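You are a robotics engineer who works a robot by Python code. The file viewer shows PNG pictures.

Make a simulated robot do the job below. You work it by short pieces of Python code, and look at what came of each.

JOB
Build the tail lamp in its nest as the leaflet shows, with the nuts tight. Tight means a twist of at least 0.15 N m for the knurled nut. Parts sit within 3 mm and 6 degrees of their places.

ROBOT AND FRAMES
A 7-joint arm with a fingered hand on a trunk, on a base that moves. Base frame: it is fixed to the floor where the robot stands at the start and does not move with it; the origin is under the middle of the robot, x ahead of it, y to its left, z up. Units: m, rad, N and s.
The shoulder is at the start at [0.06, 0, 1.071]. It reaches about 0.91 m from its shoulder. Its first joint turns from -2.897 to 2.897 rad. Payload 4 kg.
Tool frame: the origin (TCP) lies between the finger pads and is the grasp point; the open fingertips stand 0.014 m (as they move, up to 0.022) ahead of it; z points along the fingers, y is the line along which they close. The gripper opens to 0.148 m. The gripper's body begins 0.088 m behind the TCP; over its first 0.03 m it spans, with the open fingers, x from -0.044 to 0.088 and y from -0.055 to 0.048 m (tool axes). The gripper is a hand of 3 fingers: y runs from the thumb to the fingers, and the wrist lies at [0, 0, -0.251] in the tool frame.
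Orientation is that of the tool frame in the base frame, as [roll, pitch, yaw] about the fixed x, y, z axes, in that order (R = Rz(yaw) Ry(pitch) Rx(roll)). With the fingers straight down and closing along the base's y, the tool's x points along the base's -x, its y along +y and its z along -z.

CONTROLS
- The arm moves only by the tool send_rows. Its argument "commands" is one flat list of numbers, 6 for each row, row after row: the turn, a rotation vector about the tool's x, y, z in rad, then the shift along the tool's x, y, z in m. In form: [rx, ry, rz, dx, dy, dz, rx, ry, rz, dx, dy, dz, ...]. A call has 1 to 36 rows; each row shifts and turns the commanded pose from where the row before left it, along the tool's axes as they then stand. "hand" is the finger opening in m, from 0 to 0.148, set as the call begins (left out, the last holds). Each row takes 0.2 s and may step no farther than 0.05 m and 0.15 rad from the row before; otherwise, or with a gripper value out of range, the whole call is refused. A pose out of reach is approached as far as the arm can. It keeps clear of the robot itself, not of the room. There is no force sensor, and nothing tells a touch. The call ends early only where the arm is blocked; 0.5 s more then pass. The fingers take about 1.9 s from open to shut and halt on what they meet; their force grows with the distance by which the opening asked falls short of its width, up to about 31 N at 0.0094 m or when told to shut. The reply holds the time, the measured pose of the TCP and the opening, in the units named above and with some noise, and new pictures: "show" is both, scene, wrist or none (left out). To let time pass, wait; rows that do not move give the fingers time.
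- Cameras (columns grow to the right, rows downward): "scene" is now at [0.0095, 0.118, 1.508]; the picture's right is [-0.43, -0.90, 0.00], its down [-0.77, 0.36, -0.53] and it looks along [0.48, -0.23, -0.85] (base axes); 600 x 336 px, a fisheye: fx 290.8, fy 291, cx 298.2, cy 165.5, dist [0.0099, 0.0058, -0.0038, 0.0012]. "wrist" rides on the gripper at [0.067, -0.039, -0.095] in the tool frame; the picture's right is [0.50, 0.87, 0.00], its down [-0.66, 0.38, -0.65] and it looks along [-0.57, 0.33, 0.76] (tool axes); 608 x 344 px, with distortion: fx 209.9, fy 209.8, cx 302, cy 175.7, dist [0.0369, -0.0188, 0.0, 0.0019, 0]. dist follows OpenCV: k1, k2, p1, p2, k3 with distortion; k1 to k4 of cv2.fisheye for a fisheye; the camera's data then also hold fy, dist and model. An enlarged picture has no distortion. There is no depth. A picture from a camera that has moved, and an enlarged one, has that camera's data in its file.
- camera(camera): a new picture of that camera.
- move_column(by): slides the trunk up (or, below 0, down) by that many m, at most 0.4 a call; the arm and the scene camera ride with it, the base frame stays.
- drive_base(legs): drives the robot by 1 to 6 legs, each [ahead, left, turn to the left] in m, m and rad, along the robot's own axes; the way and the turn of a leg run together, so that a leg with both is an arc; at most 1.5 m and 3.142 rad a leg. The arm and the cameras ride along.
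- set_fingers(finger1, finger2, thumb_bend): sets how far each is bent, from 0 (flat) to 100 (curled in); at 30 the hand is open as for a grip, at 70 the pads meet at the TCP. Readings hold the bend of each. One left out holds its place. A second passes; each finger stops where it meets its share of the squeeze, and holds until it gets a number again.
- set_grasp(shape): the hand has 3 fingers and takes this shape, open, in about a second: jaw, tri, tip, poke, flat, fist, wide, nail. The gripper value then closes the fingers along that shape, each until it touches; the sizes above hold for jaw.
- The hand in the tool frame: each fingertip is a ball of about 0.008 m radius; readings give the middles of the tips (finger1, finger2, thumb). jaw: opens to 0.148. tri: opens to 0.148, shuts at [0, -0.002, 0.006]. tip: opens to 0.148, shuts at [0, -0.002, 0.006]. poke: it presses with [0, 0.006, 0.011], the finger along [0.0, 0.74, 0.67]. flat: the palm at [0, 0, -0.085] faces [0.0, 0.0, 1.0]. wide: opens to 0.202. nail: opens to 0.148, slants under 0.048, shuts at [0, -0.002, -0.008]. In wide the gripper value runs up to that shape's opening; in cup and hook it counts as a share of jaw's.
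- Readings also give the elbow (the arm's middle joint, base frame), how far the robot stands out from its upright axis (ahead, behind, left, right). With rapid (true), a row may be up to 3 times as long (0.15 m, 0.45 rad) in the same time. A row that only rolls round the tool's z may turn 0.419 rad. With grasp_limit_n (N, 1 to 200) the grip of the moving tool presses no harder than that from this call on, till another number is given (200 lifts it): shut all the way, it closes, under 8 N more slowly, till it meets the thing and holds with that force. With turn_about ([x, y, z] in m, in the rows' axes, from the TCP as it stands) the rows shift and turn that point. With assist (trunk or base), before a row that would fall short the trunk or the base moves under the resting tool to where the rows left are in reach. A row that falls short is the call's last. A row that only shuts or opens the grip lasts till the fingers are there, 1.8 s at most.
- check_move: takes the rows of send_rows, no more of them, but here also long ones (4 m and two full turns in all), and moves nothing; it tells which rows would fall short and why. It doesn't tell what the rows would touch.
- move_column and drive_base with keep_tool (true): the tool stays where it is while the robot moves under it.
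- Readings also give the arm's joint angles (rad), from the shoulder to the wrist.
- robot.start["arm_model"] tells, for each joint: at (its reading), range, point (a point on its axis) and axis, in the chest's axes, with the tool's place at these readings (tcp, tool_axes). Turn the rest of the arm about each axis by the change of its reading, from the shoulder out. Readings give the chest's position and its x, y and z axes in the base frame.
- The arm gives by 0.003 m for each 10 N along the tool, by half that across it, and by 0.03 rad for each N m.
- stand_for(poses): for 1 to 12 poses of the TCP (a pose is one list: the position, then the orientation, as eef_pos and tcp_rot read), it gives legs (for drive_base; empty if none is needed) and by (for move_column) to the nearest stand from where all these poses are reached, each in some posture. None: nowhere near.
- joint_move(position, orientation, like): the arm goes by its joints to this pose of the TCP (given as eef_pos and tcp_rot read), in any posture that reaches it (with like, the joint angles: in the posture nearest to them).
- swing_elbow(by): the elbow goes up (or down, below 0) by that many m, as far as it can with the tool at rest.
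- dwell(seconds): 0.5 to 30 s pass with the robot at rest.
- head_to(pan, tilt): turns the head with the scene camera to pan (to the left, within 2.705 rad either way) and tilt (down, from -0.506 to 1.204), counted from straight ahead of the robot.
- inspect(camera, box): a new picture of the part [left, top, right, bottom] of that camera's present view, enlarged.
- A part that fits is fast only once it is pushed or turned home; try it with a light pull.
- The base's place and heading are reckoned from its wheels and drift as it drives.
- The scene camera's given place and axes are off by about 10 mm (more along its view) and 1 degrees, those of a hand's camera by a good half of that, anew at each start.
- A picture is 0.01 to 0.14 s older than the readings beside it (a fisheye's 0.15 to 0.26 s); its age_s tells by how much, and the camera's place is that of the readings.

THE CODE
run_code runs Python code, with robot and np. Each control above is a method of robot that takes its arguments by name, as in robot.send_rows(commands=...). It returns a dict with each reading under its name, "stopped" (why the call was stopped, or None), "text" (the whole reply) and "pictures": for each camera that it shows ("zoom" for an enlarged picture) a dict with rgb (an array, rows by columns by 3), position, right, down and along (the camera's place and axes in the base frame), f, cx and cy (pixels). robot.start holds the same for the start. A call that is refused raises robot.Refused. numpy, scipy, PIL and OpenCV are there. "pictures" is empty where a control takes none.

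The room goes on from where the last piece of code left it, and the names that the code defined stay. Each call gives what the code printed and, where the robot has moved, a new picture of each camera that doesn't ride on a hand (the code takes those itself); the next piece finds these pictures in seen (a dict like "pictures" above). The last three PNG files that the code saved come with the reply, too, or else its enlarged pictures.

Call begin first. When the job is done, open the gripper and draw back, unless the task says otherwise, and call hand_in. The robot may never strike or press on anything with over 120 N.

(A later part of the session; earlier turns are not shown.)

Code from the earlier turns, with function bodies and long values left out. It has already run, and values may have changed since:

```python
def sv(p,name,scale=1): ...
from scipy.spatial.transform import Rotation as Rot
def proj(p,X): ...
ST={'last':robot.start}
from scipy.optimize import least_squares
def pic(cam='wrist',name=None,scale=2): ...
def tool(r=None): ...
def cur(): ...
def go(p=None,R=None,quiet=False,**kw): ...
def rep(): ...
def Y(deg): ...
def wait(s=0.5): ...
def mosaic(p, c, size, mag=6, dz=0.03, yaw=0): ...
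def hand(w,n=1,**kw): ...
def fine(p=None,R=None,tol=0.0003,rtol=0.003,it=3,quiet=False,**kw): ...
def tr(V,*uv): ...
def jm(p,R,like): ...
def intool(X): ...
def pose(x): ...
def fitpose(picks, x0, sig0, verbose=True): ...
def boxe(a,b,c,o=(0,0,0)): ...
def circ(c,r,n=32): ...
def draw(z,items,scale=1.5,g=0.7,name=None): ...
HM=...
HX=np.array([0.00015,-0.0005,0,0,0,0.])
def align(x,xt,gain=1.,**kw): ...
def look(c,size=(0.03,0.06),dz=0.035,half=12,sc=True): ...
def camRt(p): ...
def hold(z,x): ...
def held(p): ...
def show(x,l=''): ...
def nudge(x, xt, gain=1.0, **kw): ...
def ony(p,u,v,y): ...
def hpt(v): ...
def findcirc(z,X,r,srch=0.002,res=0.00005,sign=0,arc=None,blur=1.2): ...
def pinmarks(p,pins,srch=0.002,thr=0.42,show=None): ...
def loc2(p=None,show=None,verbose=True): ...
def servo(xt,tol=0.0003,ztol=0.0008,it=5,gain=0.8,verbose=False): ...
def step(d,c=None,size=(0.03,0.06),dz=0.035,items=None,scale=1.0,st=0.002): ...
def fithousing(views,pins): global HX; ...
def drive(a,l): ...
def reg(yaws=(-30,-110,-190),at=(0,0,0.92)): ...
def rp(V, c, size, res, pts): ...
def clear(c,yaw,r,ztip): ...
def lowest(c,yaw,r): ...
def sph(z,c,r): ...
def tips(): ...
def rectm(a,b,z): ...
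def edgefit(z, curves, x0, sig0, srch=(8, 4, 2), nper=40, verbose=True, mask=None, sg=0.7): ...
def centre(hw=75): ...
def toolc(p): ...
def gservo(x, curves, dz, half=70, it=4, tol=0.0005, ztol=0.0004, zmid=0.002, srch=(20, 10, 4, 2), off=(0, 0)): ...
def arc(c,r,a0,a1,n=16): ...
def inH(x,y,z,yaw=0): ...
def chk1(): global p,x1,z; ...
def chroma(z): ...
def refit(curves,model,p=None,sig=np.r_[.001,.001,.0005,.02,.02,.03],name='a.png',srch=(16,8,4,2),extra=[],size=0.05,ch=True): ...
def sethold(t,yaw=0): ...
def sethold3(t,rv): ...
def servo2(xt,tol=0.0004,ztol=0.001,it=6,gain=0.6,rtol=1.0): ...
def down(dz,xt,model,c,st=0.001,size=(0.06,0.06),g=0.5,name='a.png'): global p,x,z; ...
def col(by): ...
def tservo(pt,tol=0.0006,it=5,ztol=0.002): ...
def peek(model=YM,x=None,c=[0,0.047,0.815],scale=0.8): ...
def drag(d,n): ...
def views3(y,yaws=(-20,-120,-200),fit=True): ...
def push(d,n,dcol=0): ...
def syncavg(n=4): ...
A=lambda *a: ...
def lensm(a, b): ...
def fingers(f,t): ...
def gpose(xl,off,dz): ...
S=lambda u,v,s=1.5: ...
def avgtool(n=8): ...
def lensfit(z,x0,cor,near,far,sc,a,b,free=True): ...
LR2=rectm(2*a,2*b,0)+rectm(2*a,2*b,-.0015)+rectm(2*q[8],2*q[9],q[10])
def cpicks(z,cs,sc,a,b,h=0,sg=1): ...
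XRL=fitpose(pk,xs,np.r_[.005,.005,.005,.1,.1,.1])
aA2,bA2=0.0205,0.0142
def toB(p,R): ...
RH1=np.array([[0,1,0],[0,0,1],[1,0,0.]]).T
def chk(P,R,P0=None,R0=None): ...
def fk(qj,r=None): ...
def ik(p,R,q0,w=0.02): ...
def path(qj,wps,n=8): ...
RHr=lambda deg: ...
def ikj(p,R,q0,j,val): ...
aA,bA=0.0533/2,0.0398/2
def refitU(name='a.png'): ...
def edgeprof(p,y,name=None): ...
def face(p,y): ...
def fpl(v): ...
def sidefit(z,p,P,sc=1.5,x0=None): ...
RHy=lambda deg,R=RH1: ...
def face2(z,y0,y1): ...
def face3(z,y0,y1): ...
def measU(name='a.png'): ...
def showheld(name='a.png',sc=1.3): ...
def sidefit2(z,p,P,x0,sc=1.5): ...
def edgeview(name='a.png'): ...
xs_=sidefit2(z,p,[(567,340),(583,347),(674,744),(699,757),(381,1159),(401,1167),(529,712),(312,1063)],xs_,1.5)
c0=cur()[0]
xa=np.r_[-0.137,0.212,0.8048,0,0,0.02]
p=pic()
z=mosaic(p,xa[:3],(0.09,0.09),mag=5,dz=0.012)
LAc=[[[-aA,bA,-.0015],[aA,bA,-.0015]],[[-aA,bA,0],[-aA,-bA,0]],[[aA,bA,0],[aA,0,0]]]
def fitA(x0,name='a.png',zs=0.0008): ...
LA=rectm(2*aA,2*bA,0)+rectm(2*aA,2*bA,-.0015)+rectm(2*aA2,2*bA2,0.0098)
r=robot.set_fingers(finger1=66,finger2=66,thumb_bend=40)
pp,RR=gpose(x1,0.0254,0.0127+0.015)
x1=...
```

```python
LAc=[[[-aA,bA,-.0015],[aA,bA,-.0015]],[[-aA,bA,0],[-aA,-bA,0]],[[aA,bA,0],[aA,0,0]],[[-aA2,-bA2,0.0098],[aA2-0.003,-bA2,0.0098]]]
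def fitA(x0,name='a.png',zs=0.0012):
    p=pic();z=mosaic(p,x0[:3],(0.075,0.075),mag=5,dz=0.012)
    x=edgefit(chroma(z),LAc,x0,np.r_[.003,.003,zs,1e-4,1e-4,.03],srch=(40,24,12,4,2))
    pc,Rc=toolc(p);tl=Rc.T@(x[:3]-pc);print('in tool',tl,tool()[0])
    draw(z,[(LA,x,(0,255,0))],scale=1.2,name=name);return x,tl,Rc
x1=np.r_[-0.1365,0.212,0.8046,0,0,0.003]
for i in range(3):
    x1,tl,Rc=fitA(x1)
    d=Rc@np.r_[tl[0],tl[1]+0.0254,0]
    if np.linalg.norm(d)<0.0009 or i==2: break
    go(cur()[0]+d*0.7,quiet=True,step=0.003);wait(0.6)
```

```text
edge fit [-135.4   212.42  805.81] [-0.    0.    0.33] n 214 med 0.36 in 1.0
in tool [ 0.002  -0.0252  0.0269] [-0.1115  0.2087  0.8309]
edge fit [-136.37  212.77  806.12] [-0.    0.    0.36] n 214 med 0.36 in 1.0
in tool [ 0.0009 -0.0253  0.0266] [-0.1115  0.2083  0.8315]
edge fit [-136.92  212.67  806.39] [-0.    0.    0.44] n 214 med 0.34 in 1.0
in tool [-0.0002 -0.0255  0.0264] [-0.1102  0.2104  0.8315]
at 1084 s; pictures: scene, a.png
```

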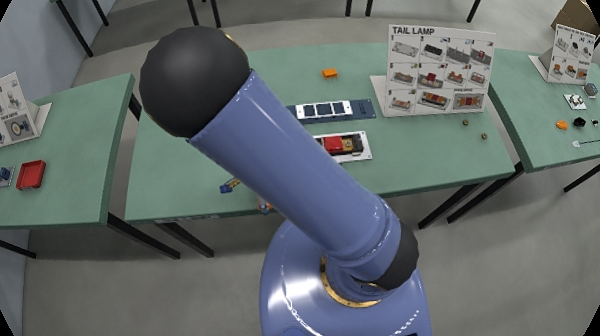

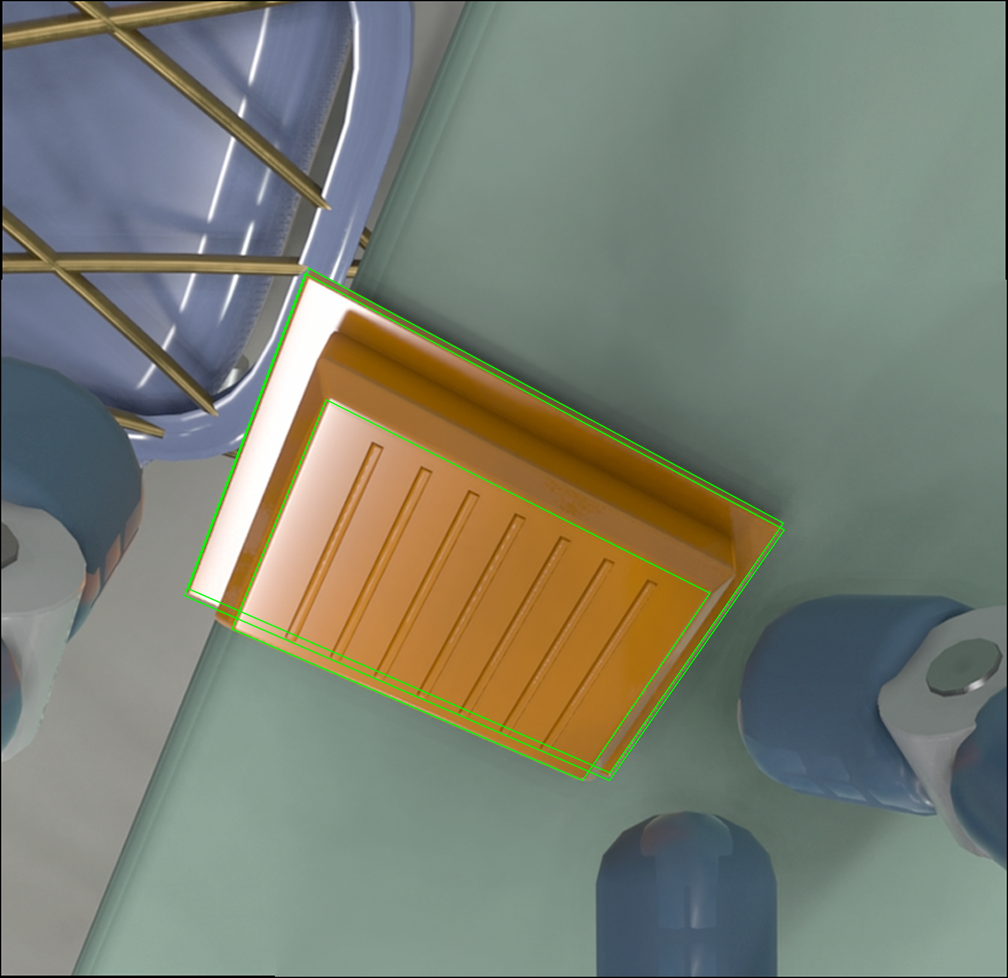

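```python
col(-0.0143);rep();print(ST['last']['fingertips'])
for tb in(43.5,45.5,46.8,47.8):
    r=robot.set_fingers(thumb_bend=tb);ST['last']=r;print(tb,r['bend'],r['fingertips'],r['gripper_width'])
wait(0.5)
LAh=[[[-aA,bA,-.0015],[aA-0.002,bA,-.0015]],[[-aA,bA,0],[-aA,bA-0.008,0]],[[-aA2,-bA2,0.0098],[aA2-0.003,-bA2,0.0098]]]
sethold([0.0,-0.0205,0.0126],90)
p=pic();x=held(p);z0=mosaic(p,x[:3],(0.06,0.07),mag=6,dz=0.012)
draw(z0,[(LA,x,(0,255,0))],scale=1.2,name='b.png')
col(0.004);r=wait(8.0);print(r['bend'],r['fingertips'],r['gripper_width'])
p=pic();x=held(p);z=mosaic(p,x[:3],(0.06,0.07),mag=6,dz=0.012)
draw(z,[(LA,x,(0,255,0))],scale=1.2,name='a.png')
```

```text
t 1085.8 T [-0.1118  0.211   0.8179] err [-0.9  0.6 -0.2] rot [-1. -4. -1.] w 0.0589 bend [66.0, 66.0, 41.0] j7 -0.297
[[0.0123, 0.0081, 0.0066], [-0.0131, 0.0077, 0.0055], [0.0002, -0.0644, 0.0059]]
43.5 [66.0, 66.0, 44.0] [[0.0123, 0.0081, 0.0066], [-0.0131, 0.0077, 0.0055], [-0.0003, -0.0582, 0.0069]] 0.0522
45.5 [66.0, 66.0, 45.0] [[0.0123, 0.0081, 0.0066], [-0.0131, 0.0077, 0.0055], [0.0006, -0.0544, 0.0061]] 0.0479
46.8 [66.0, 66.0, 45.0] [[0.0132, 0.0089, 0.0064], [-0.0141, 0.0084, 0.0058], [0.0009, -0.053, 0.0051]] 0.047
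47.8 [65.0, 66.0, 47.0] [[0.0151, 0.0091, 0.0063], [-0.0132, 0.0094, 0.0058], [0.0006, -0.0529, 0.0072]] 0.0472
[65.0, 66.0, 47.0] [[0.0151, 0.0091, 0.0063], [-0.0132, 0.0094, 0.0058], [0.0006, -0.0529, 0.0072]] 0.0472
at 1099 s; pictures: scene, b.png, a.png
```

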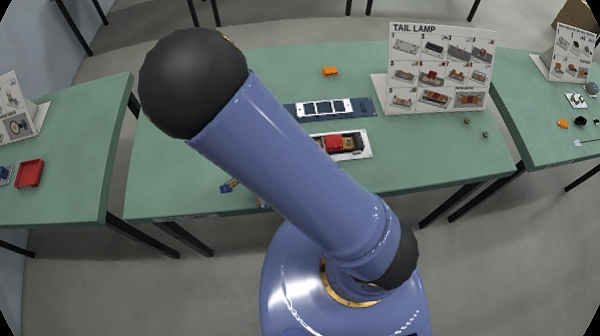

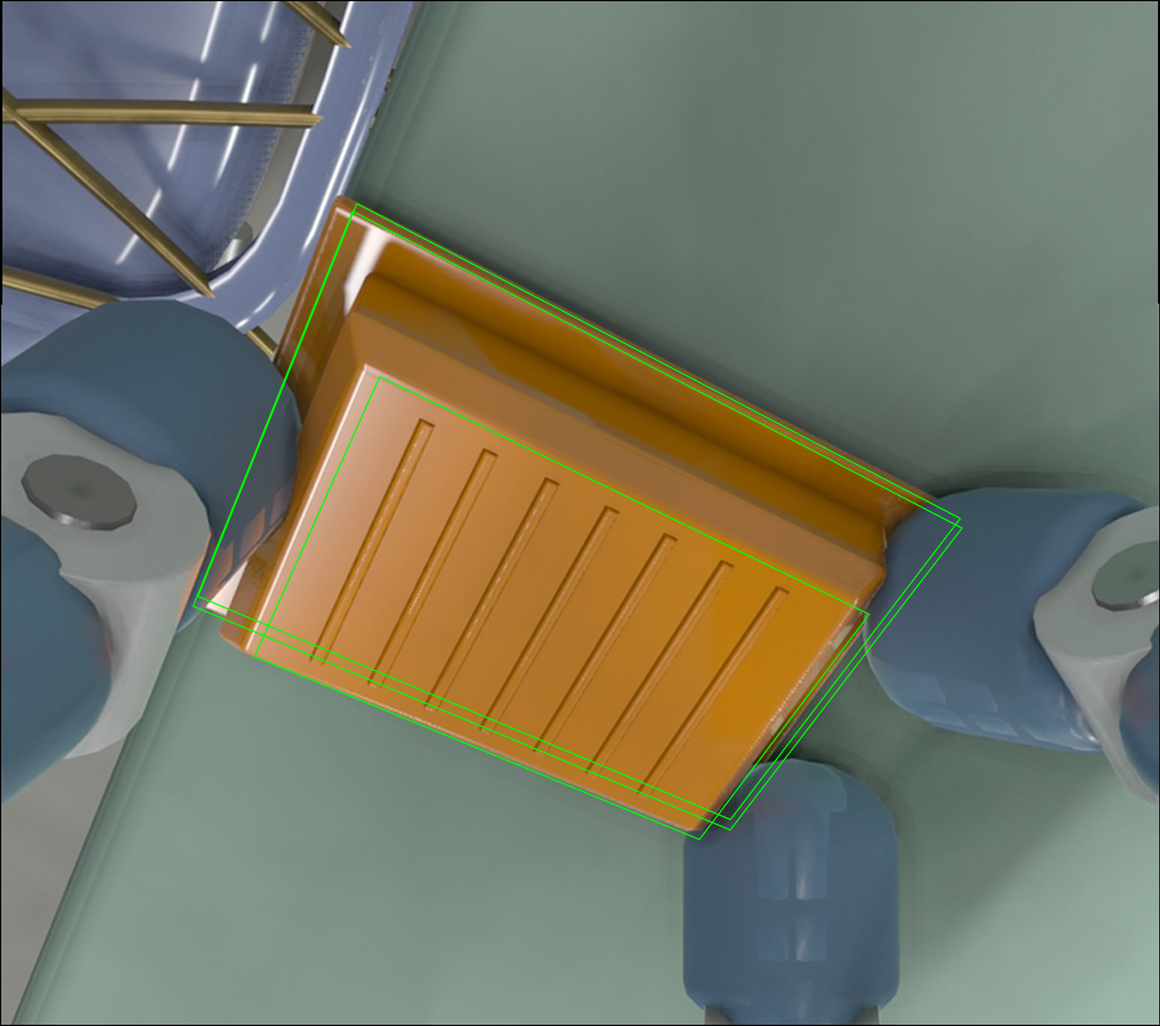

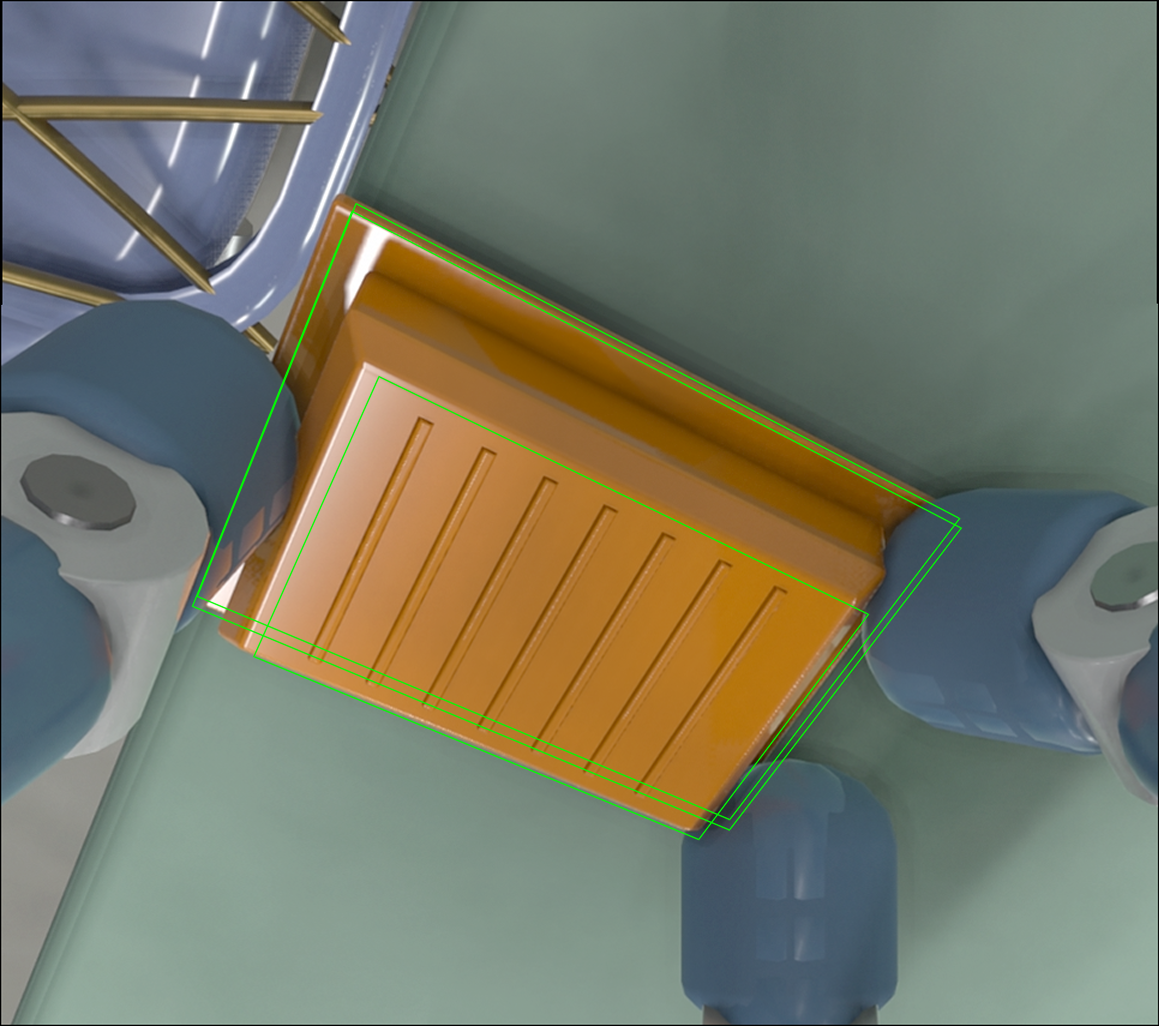

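```python
near=[(426,421),(489,451),(550,480),(610,509),(668,536),(725,563),(780,589)]
far=[(315,660),(373,684),(429,707),(485,730),(539,751),(591,773),(643,794)]
cor=[((-1,1,0),(336,207)),((-1,1,1),(365,364)),((1,1,1),(855,598)),((1,-1,1),(690,829)),((-1,-1,1),(246,648))]
q=lensfit(z,x,cor,near,far,1.2,aA,bA);hold(z,q[:6])
pc,Rc=toolc(p);print('in tool',Rc.T@(q[:3]-pc),np.degrees(Rot.from_matrix(pose(q[:6])[0]).as_euler('xyz')), np.degrees(Rot.from_matrix(Rc).as_euler('xyz')))
c0=cur()[0]
go([-0.07,0.20,c0[2]+0.002],step=0.008,quiet=True)
go([0.02,0.17,c0[2]+0.002],step=0.012);r=wait(1.0);print(r['fingertips'])
p=pic();x=held(p);z=mosaic(p,x[:3],(0.06,0.07),mag=6,dz=0.012)
draw(z,[(LA,x,(0,255,0))],scale=1.2,name='a.png')
```

```text
[-132.57  211.03  807.83] [-0.22 -0.81  1.17] [ 5.01 12.49 20.56 14.44  9.55] sd [0.07 0.21 0.44] [0.76 0.31 0.17]
[ 0.3 -0.2 -1.2 -0.4 -1.2 -0.1 -1.2 -0.2 -0.6  0.  -0.2  0.2  1.   0.1  0.   0.1  0.8 -0.   0.3  0.2  0.9  0.   0.3 -0.2  0.3 -0.2  0.6  0.1  0.2
  0.4  0.5  0.   0.4  0.2  0.8  0.2 -0.   0.2 -0.5 -0.3 -0.3 -0.6 -0.  -0.1  0.2]
in tool [-0.0008 -0.0214  0.0143] [-0.2277 -0.8121  1.1715] [179.8767   0.0859  90.2908]
t 1103.2 T [0.0203 0.1704 0.8215] err [ 0.3  0.4 -2.6] rot [-1. -3.  1.] w 0.0472 bend [65.0, 66.0, 47.0] j7 -0.344
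[[0.0151, 0.0091, 0.0063], [-0.0132, 0.0094, 0.0058], [0.0006, -0.0529, 0.0072]]
at 1104 s; pictures: scene, a.png
```

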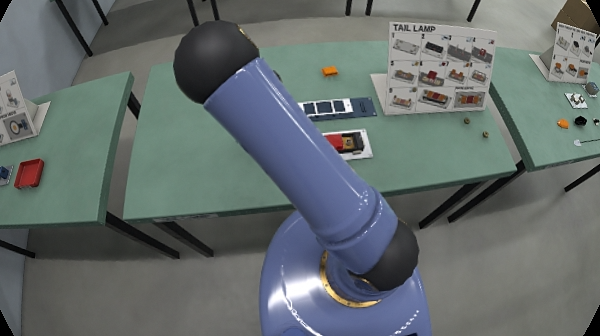

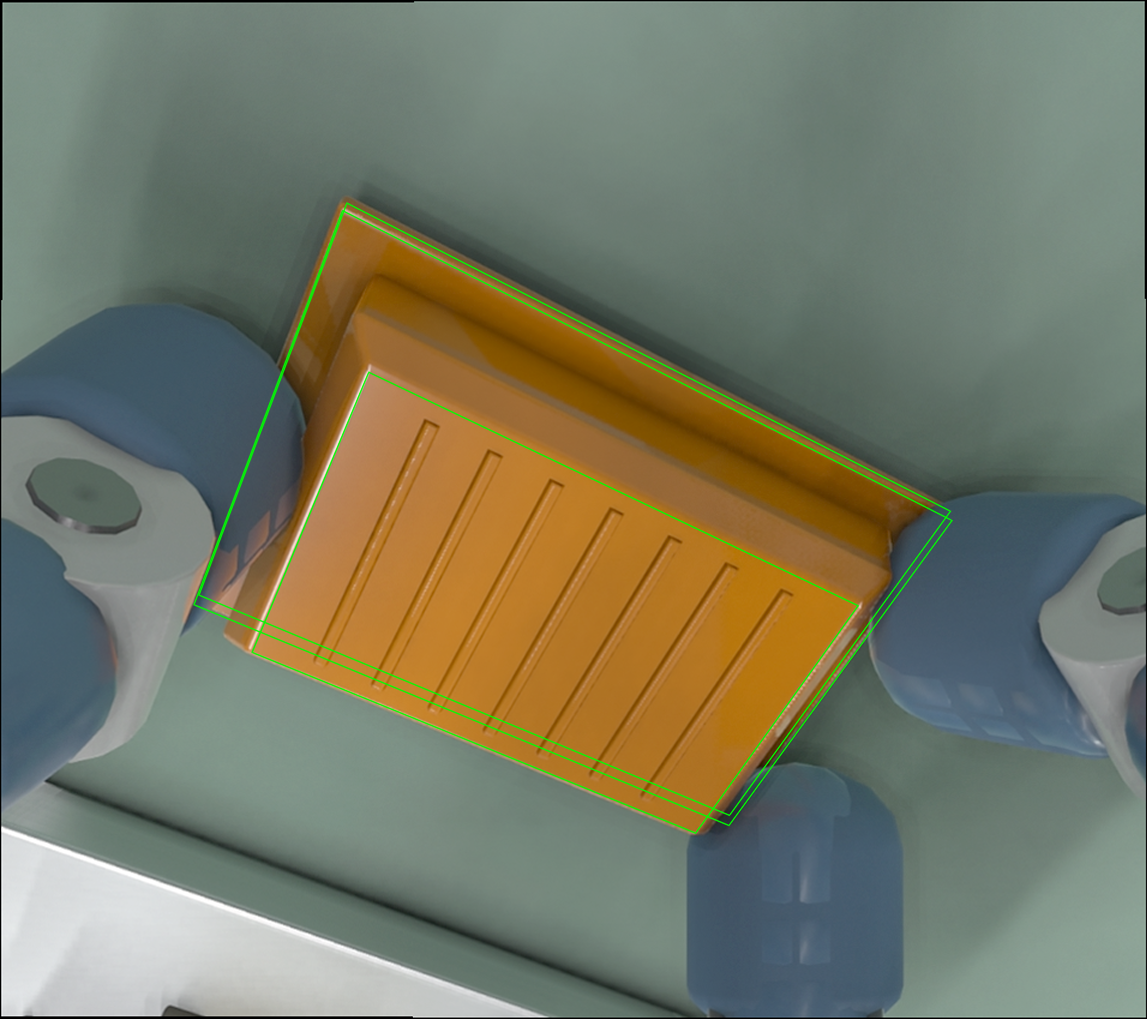

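```python
def lensfit2(z,p,x0,cor,near,far,sc,a,b,zt,geo=(0.00498,0.0125,0.02047,0.0143,0.0099)):
    pc,Rc=toolc(p);s_,L,a2,b2,h=geo
    def f(q):
        R,t=pose(q);o=[]
        for (sx,sy,lev),uv in cor:
            M=[sx*a,sy*b,0] if lev==0 else [sx*a2,sy*b2,h]
            o+=list((proj(z,R@np.array(M)+t)[0]-S(*uv,sc))/1.5)
        for k in range(7):
            for sy,uv in((1,near[k]),(-1,far[k])):
                o+=list((proj(z,R@np.array([(k-3)*s_,sy*L,h+0.0003])+t)[0]-S(*uv,sc))/2)
        return np.r_[o,((Rc.T@(t-pc))[2]-zt)/0.0004,(q-x0)/np.r_[.003,.003,.003,.02,.02,.1]]
    s=least_squares(f,x0,x_scale=1e-3);q=s.x
    print('in tool',Rc.T@(q[:3]-pc),np.degrees(q[3:]).round(2),'rms',np.sqrt(np.mean(f(q)[:-7]**2)).round(2));return q
near=[(431,423),(494,453),(555,483),(615,511),(673,539),(730,566),(785,592)]
far=[(320,663),(378,687),(434,710),(490,733),(544,754),(596,776),(648,797)]
cor=[((-1,1,0),(342,209)),((-1,1,1),(370,368)),((1,1,1),(859,603)),((1,-1,1),(696,832)),((-1,-1,1),(250,650))]
q=lensfit2(z,p,np.r_[x[:3],0,0,x[5]],cor,near,far,1.2,aA,bA,0.0131);hold(z,q)
draw(z,[(LA,q,(0,255,0))],scale=1.0,name='b.png')
go([0.02,0.16,0.872],Y(-90.8),step=0.01,quiet=True)
go([0.021,0.0475,0.872],step=0.012,quiet=True)
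go([0.021,0.0475,0.862],step=0.005);wait(0.6)
LOC={'pins':['Ln','Lf','SL','SR','Rn','Rf'],'ks':['nBL','nBR','nFL','nFR']}
p=loc2(show='c.png')
x=held(p);print(x[:3],np.degrees(x[3:]))
z=mosaic(p,[0,0.03,0.83],(0.17,0.09),mag=4,dz=0.035)
draw(z,[(HM,HX,(0,255,255)),(LA,x,(0,255,0))],scale=1.2,name='a.png')
```

```text
in tool [-0.0004 -0.0215  0.0141] [-0.04 -0.99  1.16] rms 0.55
t 1108.7 T [0.022  0.0474 0.8623] err [ 1.  -0.1  0.3] rot [ 3.  5. -0.] w 0.0471 bend [65.0, 66.0, 47.0] j7 -0.59
  marks ['nBL', 'nBR', 'nFR', 'Ln', 'Lf', 'SR', 'Rn', 'Rf'] corr [-2.8 -2.1  3.5 -0.  -0.2  0.5] res [0.33 0.24 0.56 0.13 0.29 0.04 0.28 0.23]
[0.0006 0.0495 0.8486] [ 0.1301 -0.7395 -0.0852]
at 1109 s; pictures: scene, b.png, c.png, a.png
```

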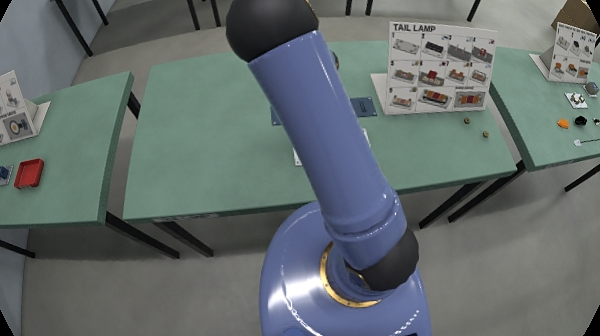

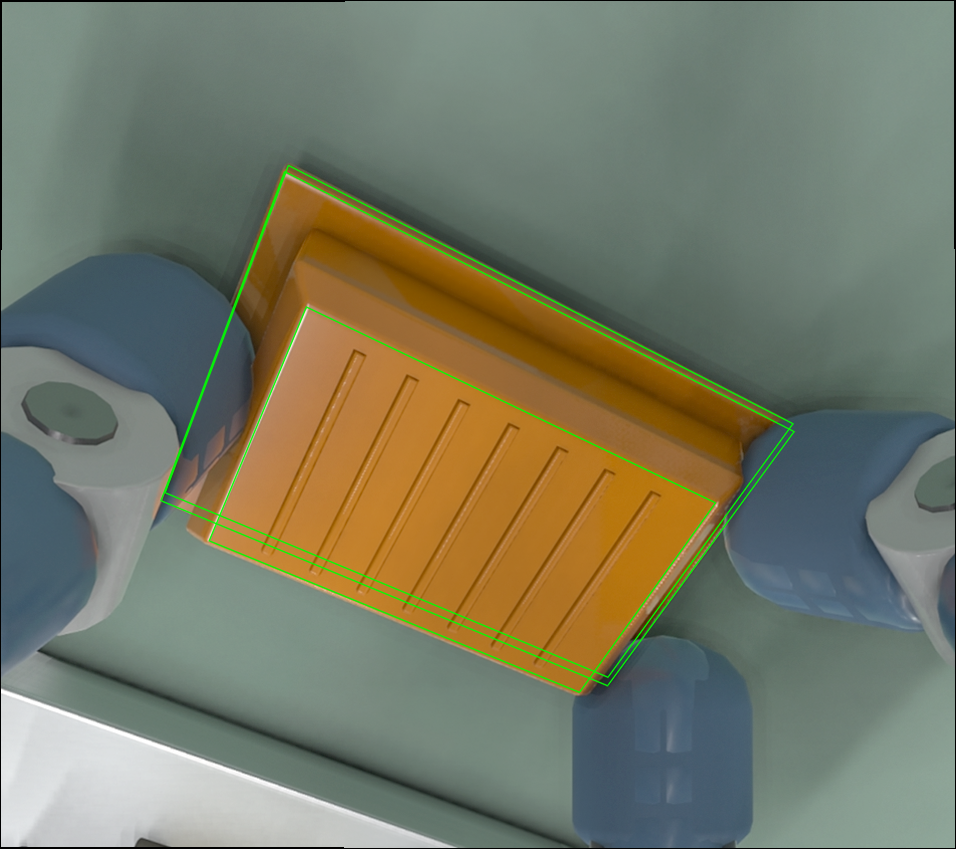

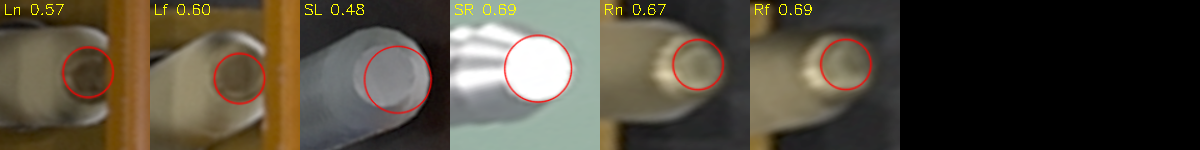

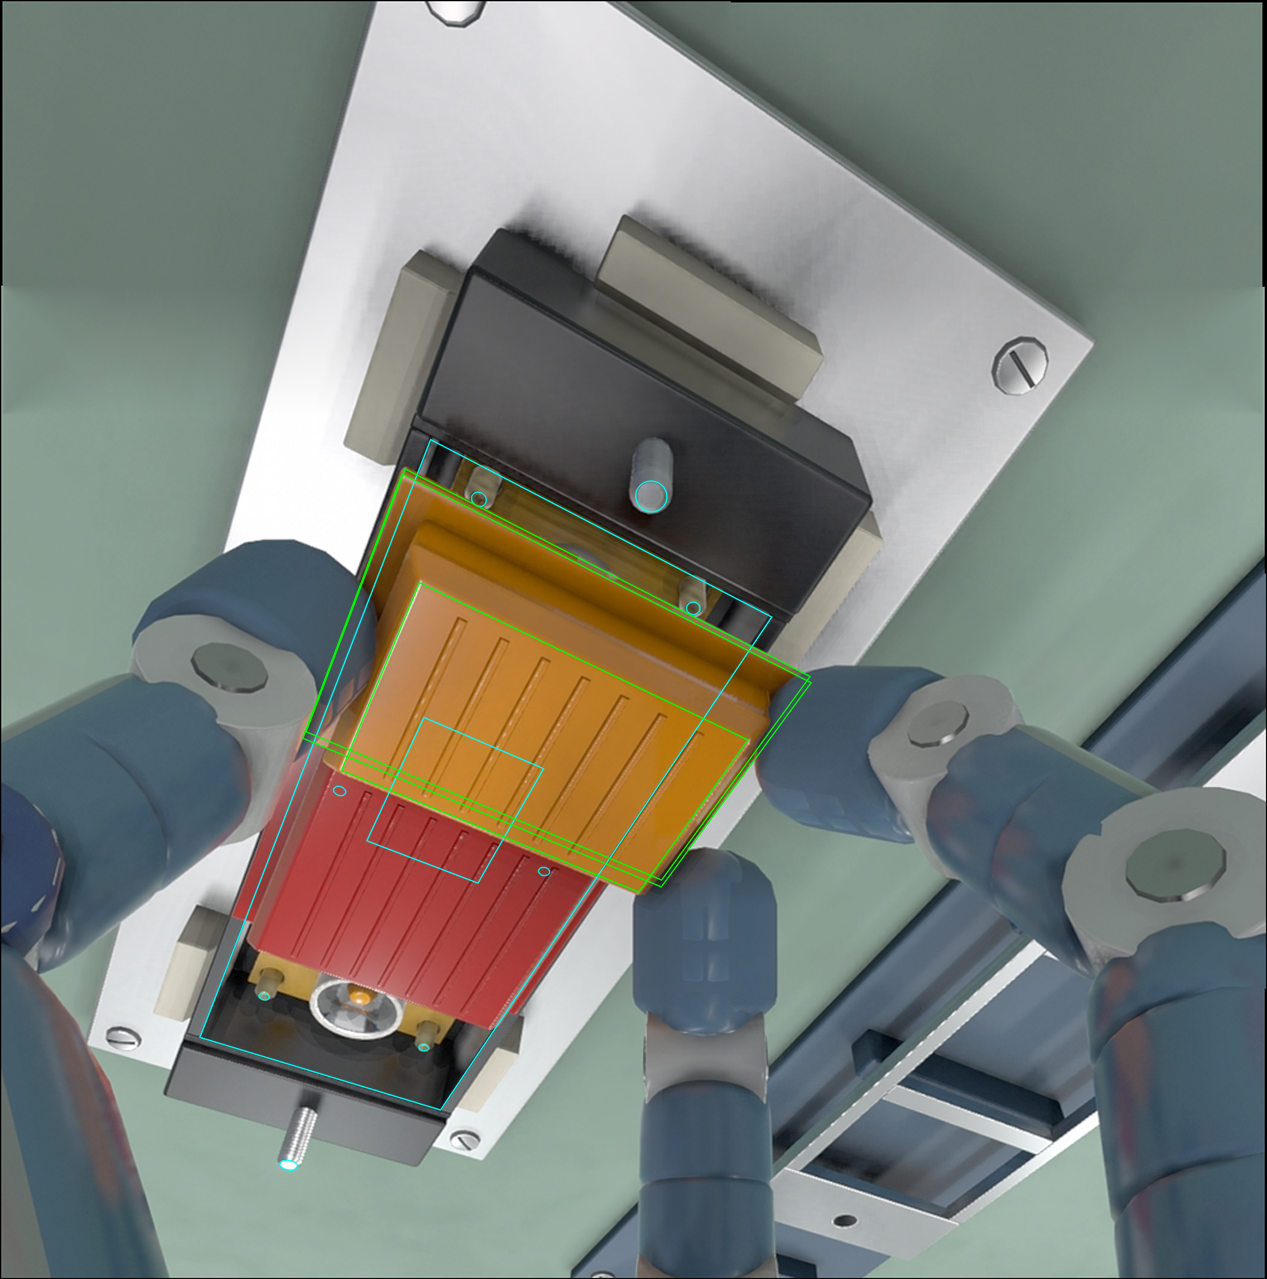

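```python
LOC={'pins':['SR','Rn','Rf'],'ks':['nBL','nBR','nFL','nFR']}
xt=inH(0,0.0474,0.8308+0.009)
p,x=servo2(xt,tol=0.0003,ztol=0.002,rtol=1.5)
def chk2(y,tag=''):
    p=loc2(verbose=False);x=held(p);print(tag,((x[:3]-inH(0,y,0)[:3])*1000).round(2),np.degrees(x[3:]).round(2),ST['last']['fingertips']);return p,x
col(-(x[2]-0.8352));p,x=chk2(0.0475)
z=mosaic(p,[0,0.045,0.83],(0.10,0.07),mag=5,dz=0.015)
draw(z,[(HM,HX,(0,255,255)),(LA,x,(0,255,0))],scale=1.2,name='a.png')
```

```text
to go [-0.95 -2.09 -8.76] [-0.16  0.75 -0.04]
  to go [-0.3   0.74  0.12] [-0.06  0.62  0.05]
  to go [-0.17  0.76  1.33] [-0.15  0.84 -0.02]
  to go [-0.49 -0.49 -0.28] [-0.18  0.75 -0.01]
  to go [ 0.41 -0.65 -0.04] [-0.23  0.8  -0.02]
  to go [ 0.42 -0.65 -0.06] [-0.24  0.79 -0.01]
  to go [0.42 0.33 0.42] [-0.26  0.79 -0.03]
 [ -0.37  -0.23 835.06] [ 0.17 -0.81 -0.1 ] [[0.0151, 0.0091, 0.0063], [-0.0132, 0.0094, 0.0058], [0.0006, -0.0529, 0.0072]]
at 1117 s; pictures: scene, a.png
```

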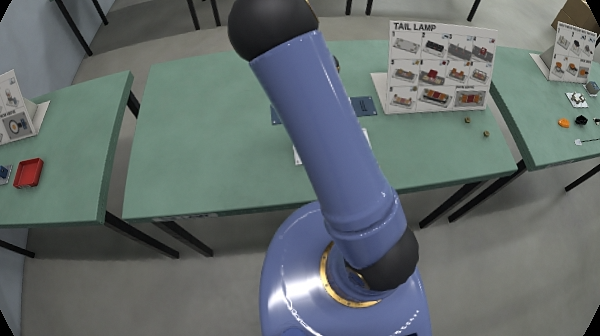

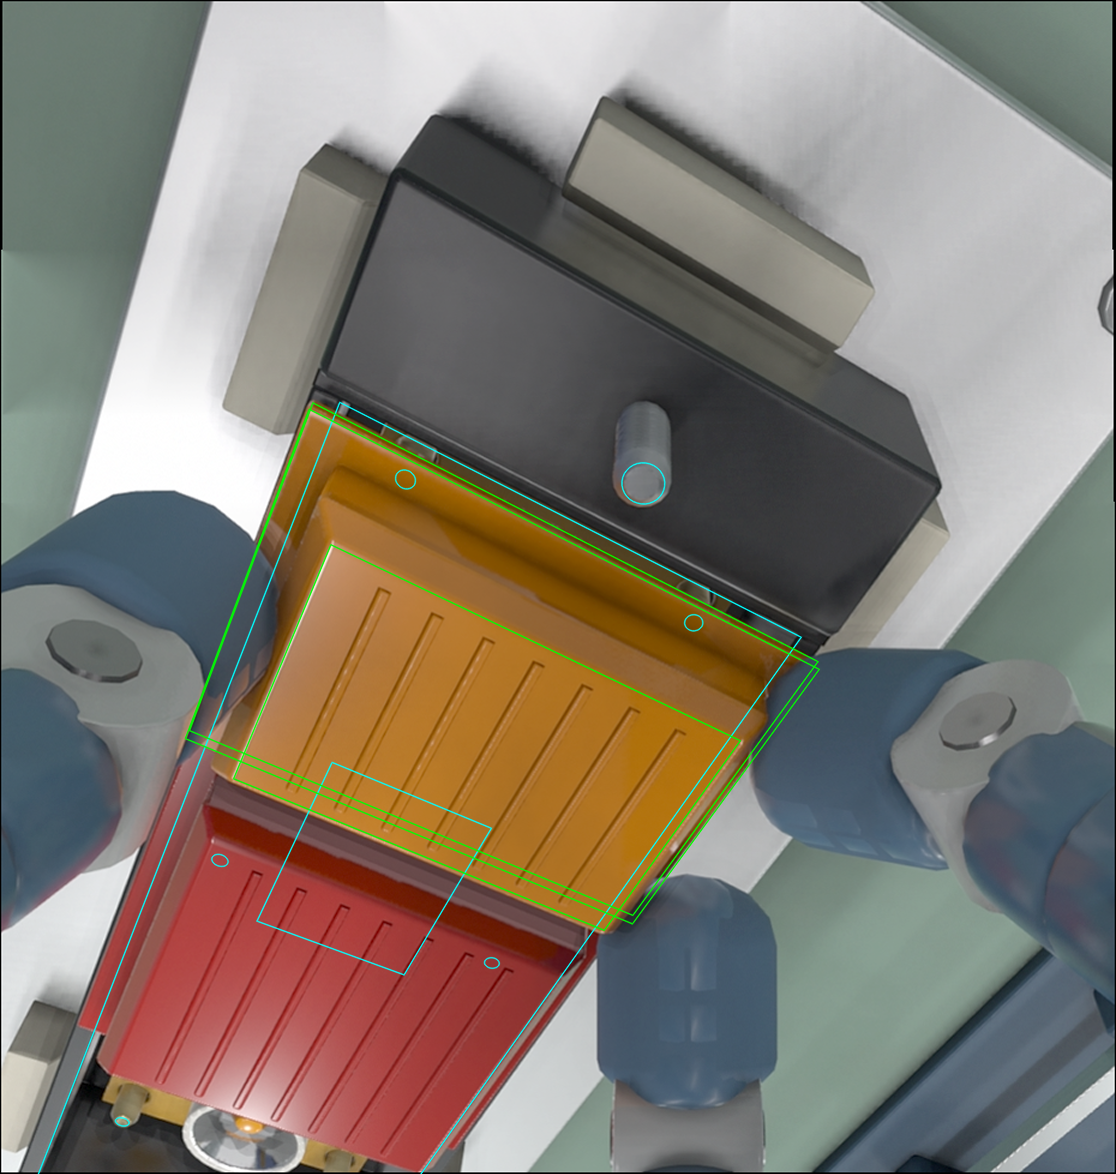

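```python
for dz in(-0.002,-0.0015,-0.001):
    col(dz);p,x=chk2(0.0475,dz)
z=mosaic(p,[0,0.045,0.83],(0.08,0.07),mag=6,dz=0.015)
draw(z,[(LA,x,(0,255,0))],scale=1.2,name='a.png')
```

```text
-0.002 [ -0.49  -0.16 832.98] [ 0.24 -0.85 -0.04] [[0.0151, 0.0091, 0.0063], [-0.0132, 0.0094, 0.0058], [0.0006, -0.0529, 0.0072]]
-0.0015 [ -0.03  -1.02 832.17] [ 0.23 -0.94 -0.05] [[0.0136, 0.0084, 0.0069], [-0.013, 0.0081, 0.0065], [-0.0007, -0.0523, 0.006]]
-0.001 [ -0.5   -1.1  832.49] [ 0.21 -0.92 -0.04] [[0.0136, 0.0084, 0.0069], [-0.0124, 0.0084, 0.0067], [0.0001, -0.0517, 0.0067]]
at 1121 s; pictures: scene, a.png
```

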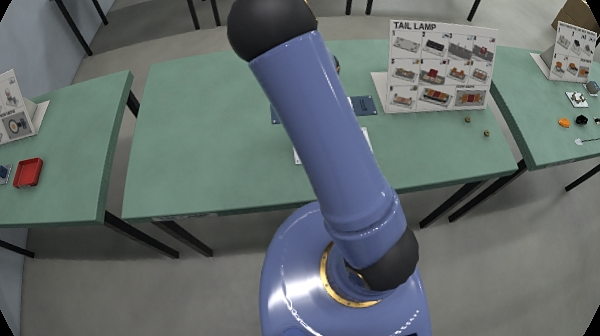

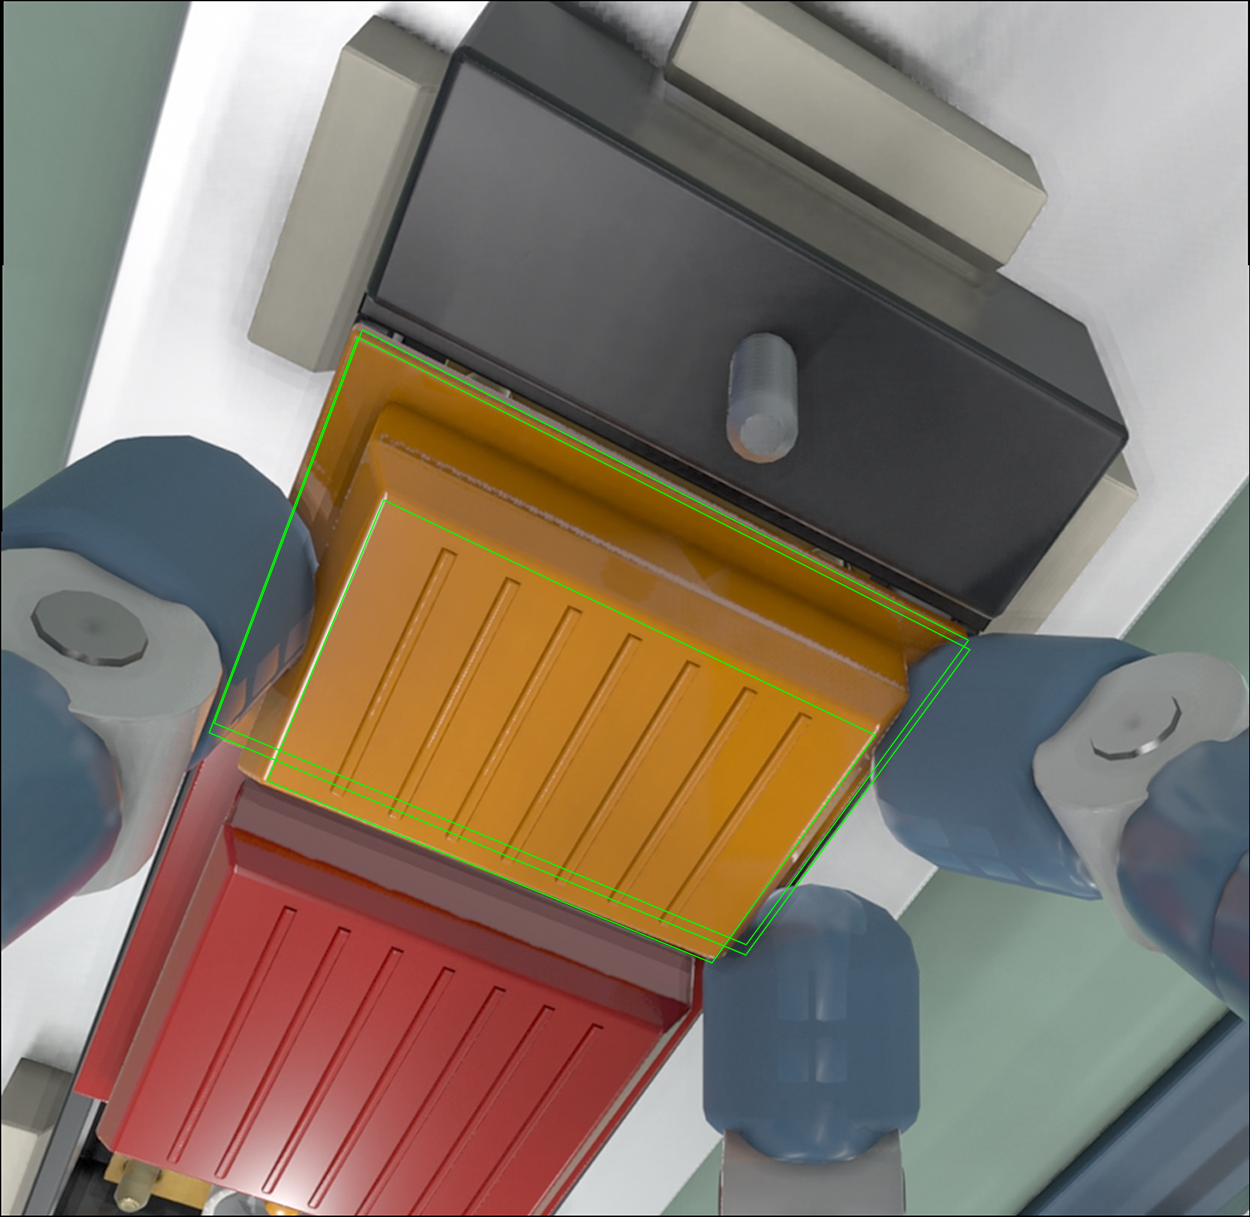

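```python
p=loc2();x=held(p);print((x[:3]-inH(0,0.0475,0)[:3])*1000)
z=mosaic(p,[0,0.055,0.83],(0.07,0.07),mag=6,dz=0.015)
EB=[[[-0.02765,0.069,0.8308],[0.02765,0.069,0.8308],[0.02765,0.0875,0.8308],[-0.02765,0.0875,0.8308],[-0.02765,0.069,0.8308]]]
draw(z,[(HM,HX,(0,255,255)),(EB,HX,(255,0,255)),(LR2,XRL,(255,255,0))],scale=1.2,name='b.png')
col(0.0025);p=loc2();x=held(p);print((x[:3]-inH(0,0.0475,0)[:3])*1000,ST['last']['fingertips'])
z=mosaic(p,[0,0.055,0.83],(0.07,0.07),mag=6,dz=0.015)
draw(z,[(HM,HX,(0,255,255)),(EB,HX,(255,0,255)),(LA,x,(0,255,0))],scale=1.2,name='a.png')
```

```text
marks ['nBL', 'nBR', 'SR', 'Rn', 'Rf'] corr [-2.3 -0.7  6.1 -0.   0.7  1.7] res [0.22 0.44 0.13 0.21 0.2 ]
[ -0.4987  -1.1005 832.4892]
  marks ['nBL', 'nBR', 'SR', 'Rn', 'Rf'] corr [-1.  -0.8  4.1 -0.2  0.2 -0.2] res [0.2  0.42 0.12 0.23 0.21]
[ -0.2618  -0.8297 833.0226] [[0.0131, 0.0089, 0.0068], [-0.0127, 0.0086, 0.0068], [0.0, -0.0513, 0.005]]
at 1123 s; pictures: scene, b.png, a.png
```

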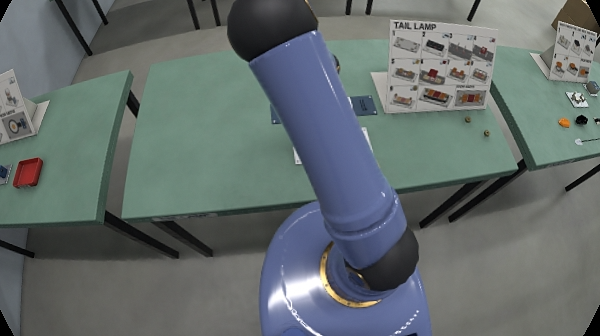

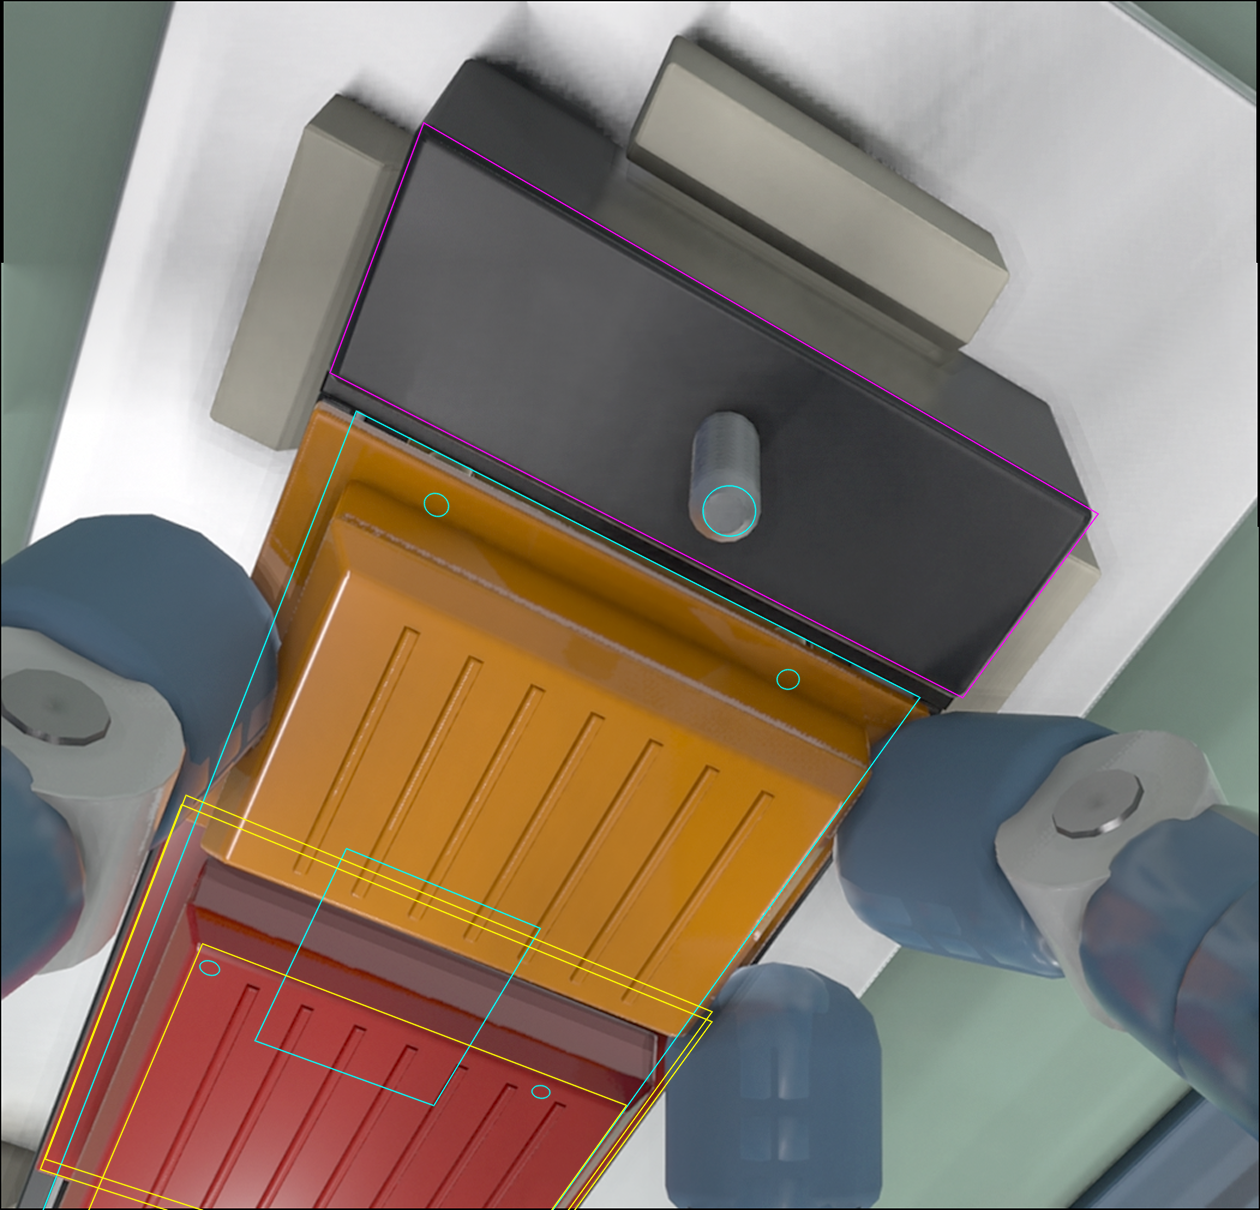

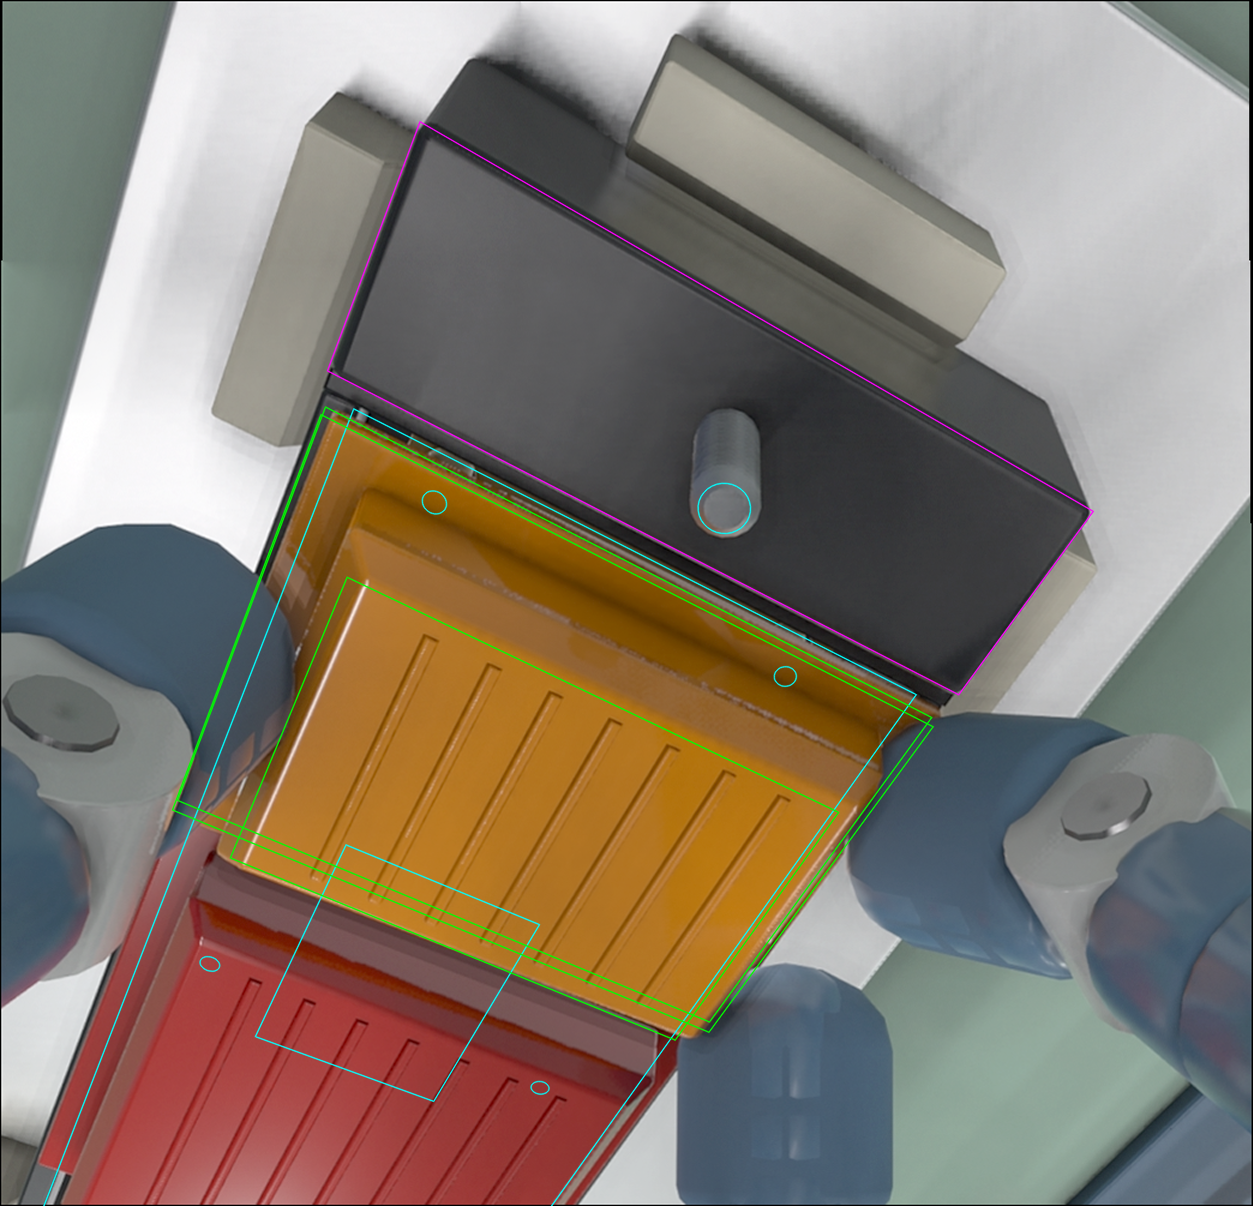

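```python
near=[(431,637),(493,667),(555,695),(614,722),(672,748),(728,773),(783,798)]
far=[(317,879),(375,901),(431,922),(486,942),(540,962),(592,982),(644,1001)]
cor=[((-1,1,0),(331,421)),((-1,1,1),(367,581)),((1,1,1),(856,806)),((1,-1,1),(693,1037)),((-1,-1,1),(245,863))]
q=lensfit(z,x,cor,near,far,1.2,aA,bA)
q=lensfit2(z,p,q[:6],cor,near,far,1.2,aA,bA,0.0146);print((q[:3]-inH(0,0.0475,0)[:3])*1000)
draw(z,[(LA,q,(0,255,0))],scale=1.2,name='a.png')
```

```text
[  0.33  46.99 833.49] [-0.56  1.39 -0.18] [ 4.95 12.37 20.54 14.2   9.33] sd [0.07 0.22 0.46] [0.74 0.34 0.18]
[ 1.  -0.5 -1.6  0.3 -0.2  0.4 -1.7 -1.  -0.6  1.4 -0.3  0.5  0.9 -1.   0.3 -0.3  0.7 -0.8 -0.1 -0.4  0.9 -0.4  0.2 -0.4  0.8  0.3  0.1 -0.3  0.4
  0.6  0.3 -0.1  0.5  0.7  0.1 -0.2 -0.2  1.1 -1.2  0.3  0.2  0.2 -0.1  0.4 -0. ]
in tool [ 0.     -0.0206  0.0144] [-0.02  1.29 -0.03] rms 0.64
[  0.7038  -0.4089 832.7072]
at 1123 s; pictures: a.png
```

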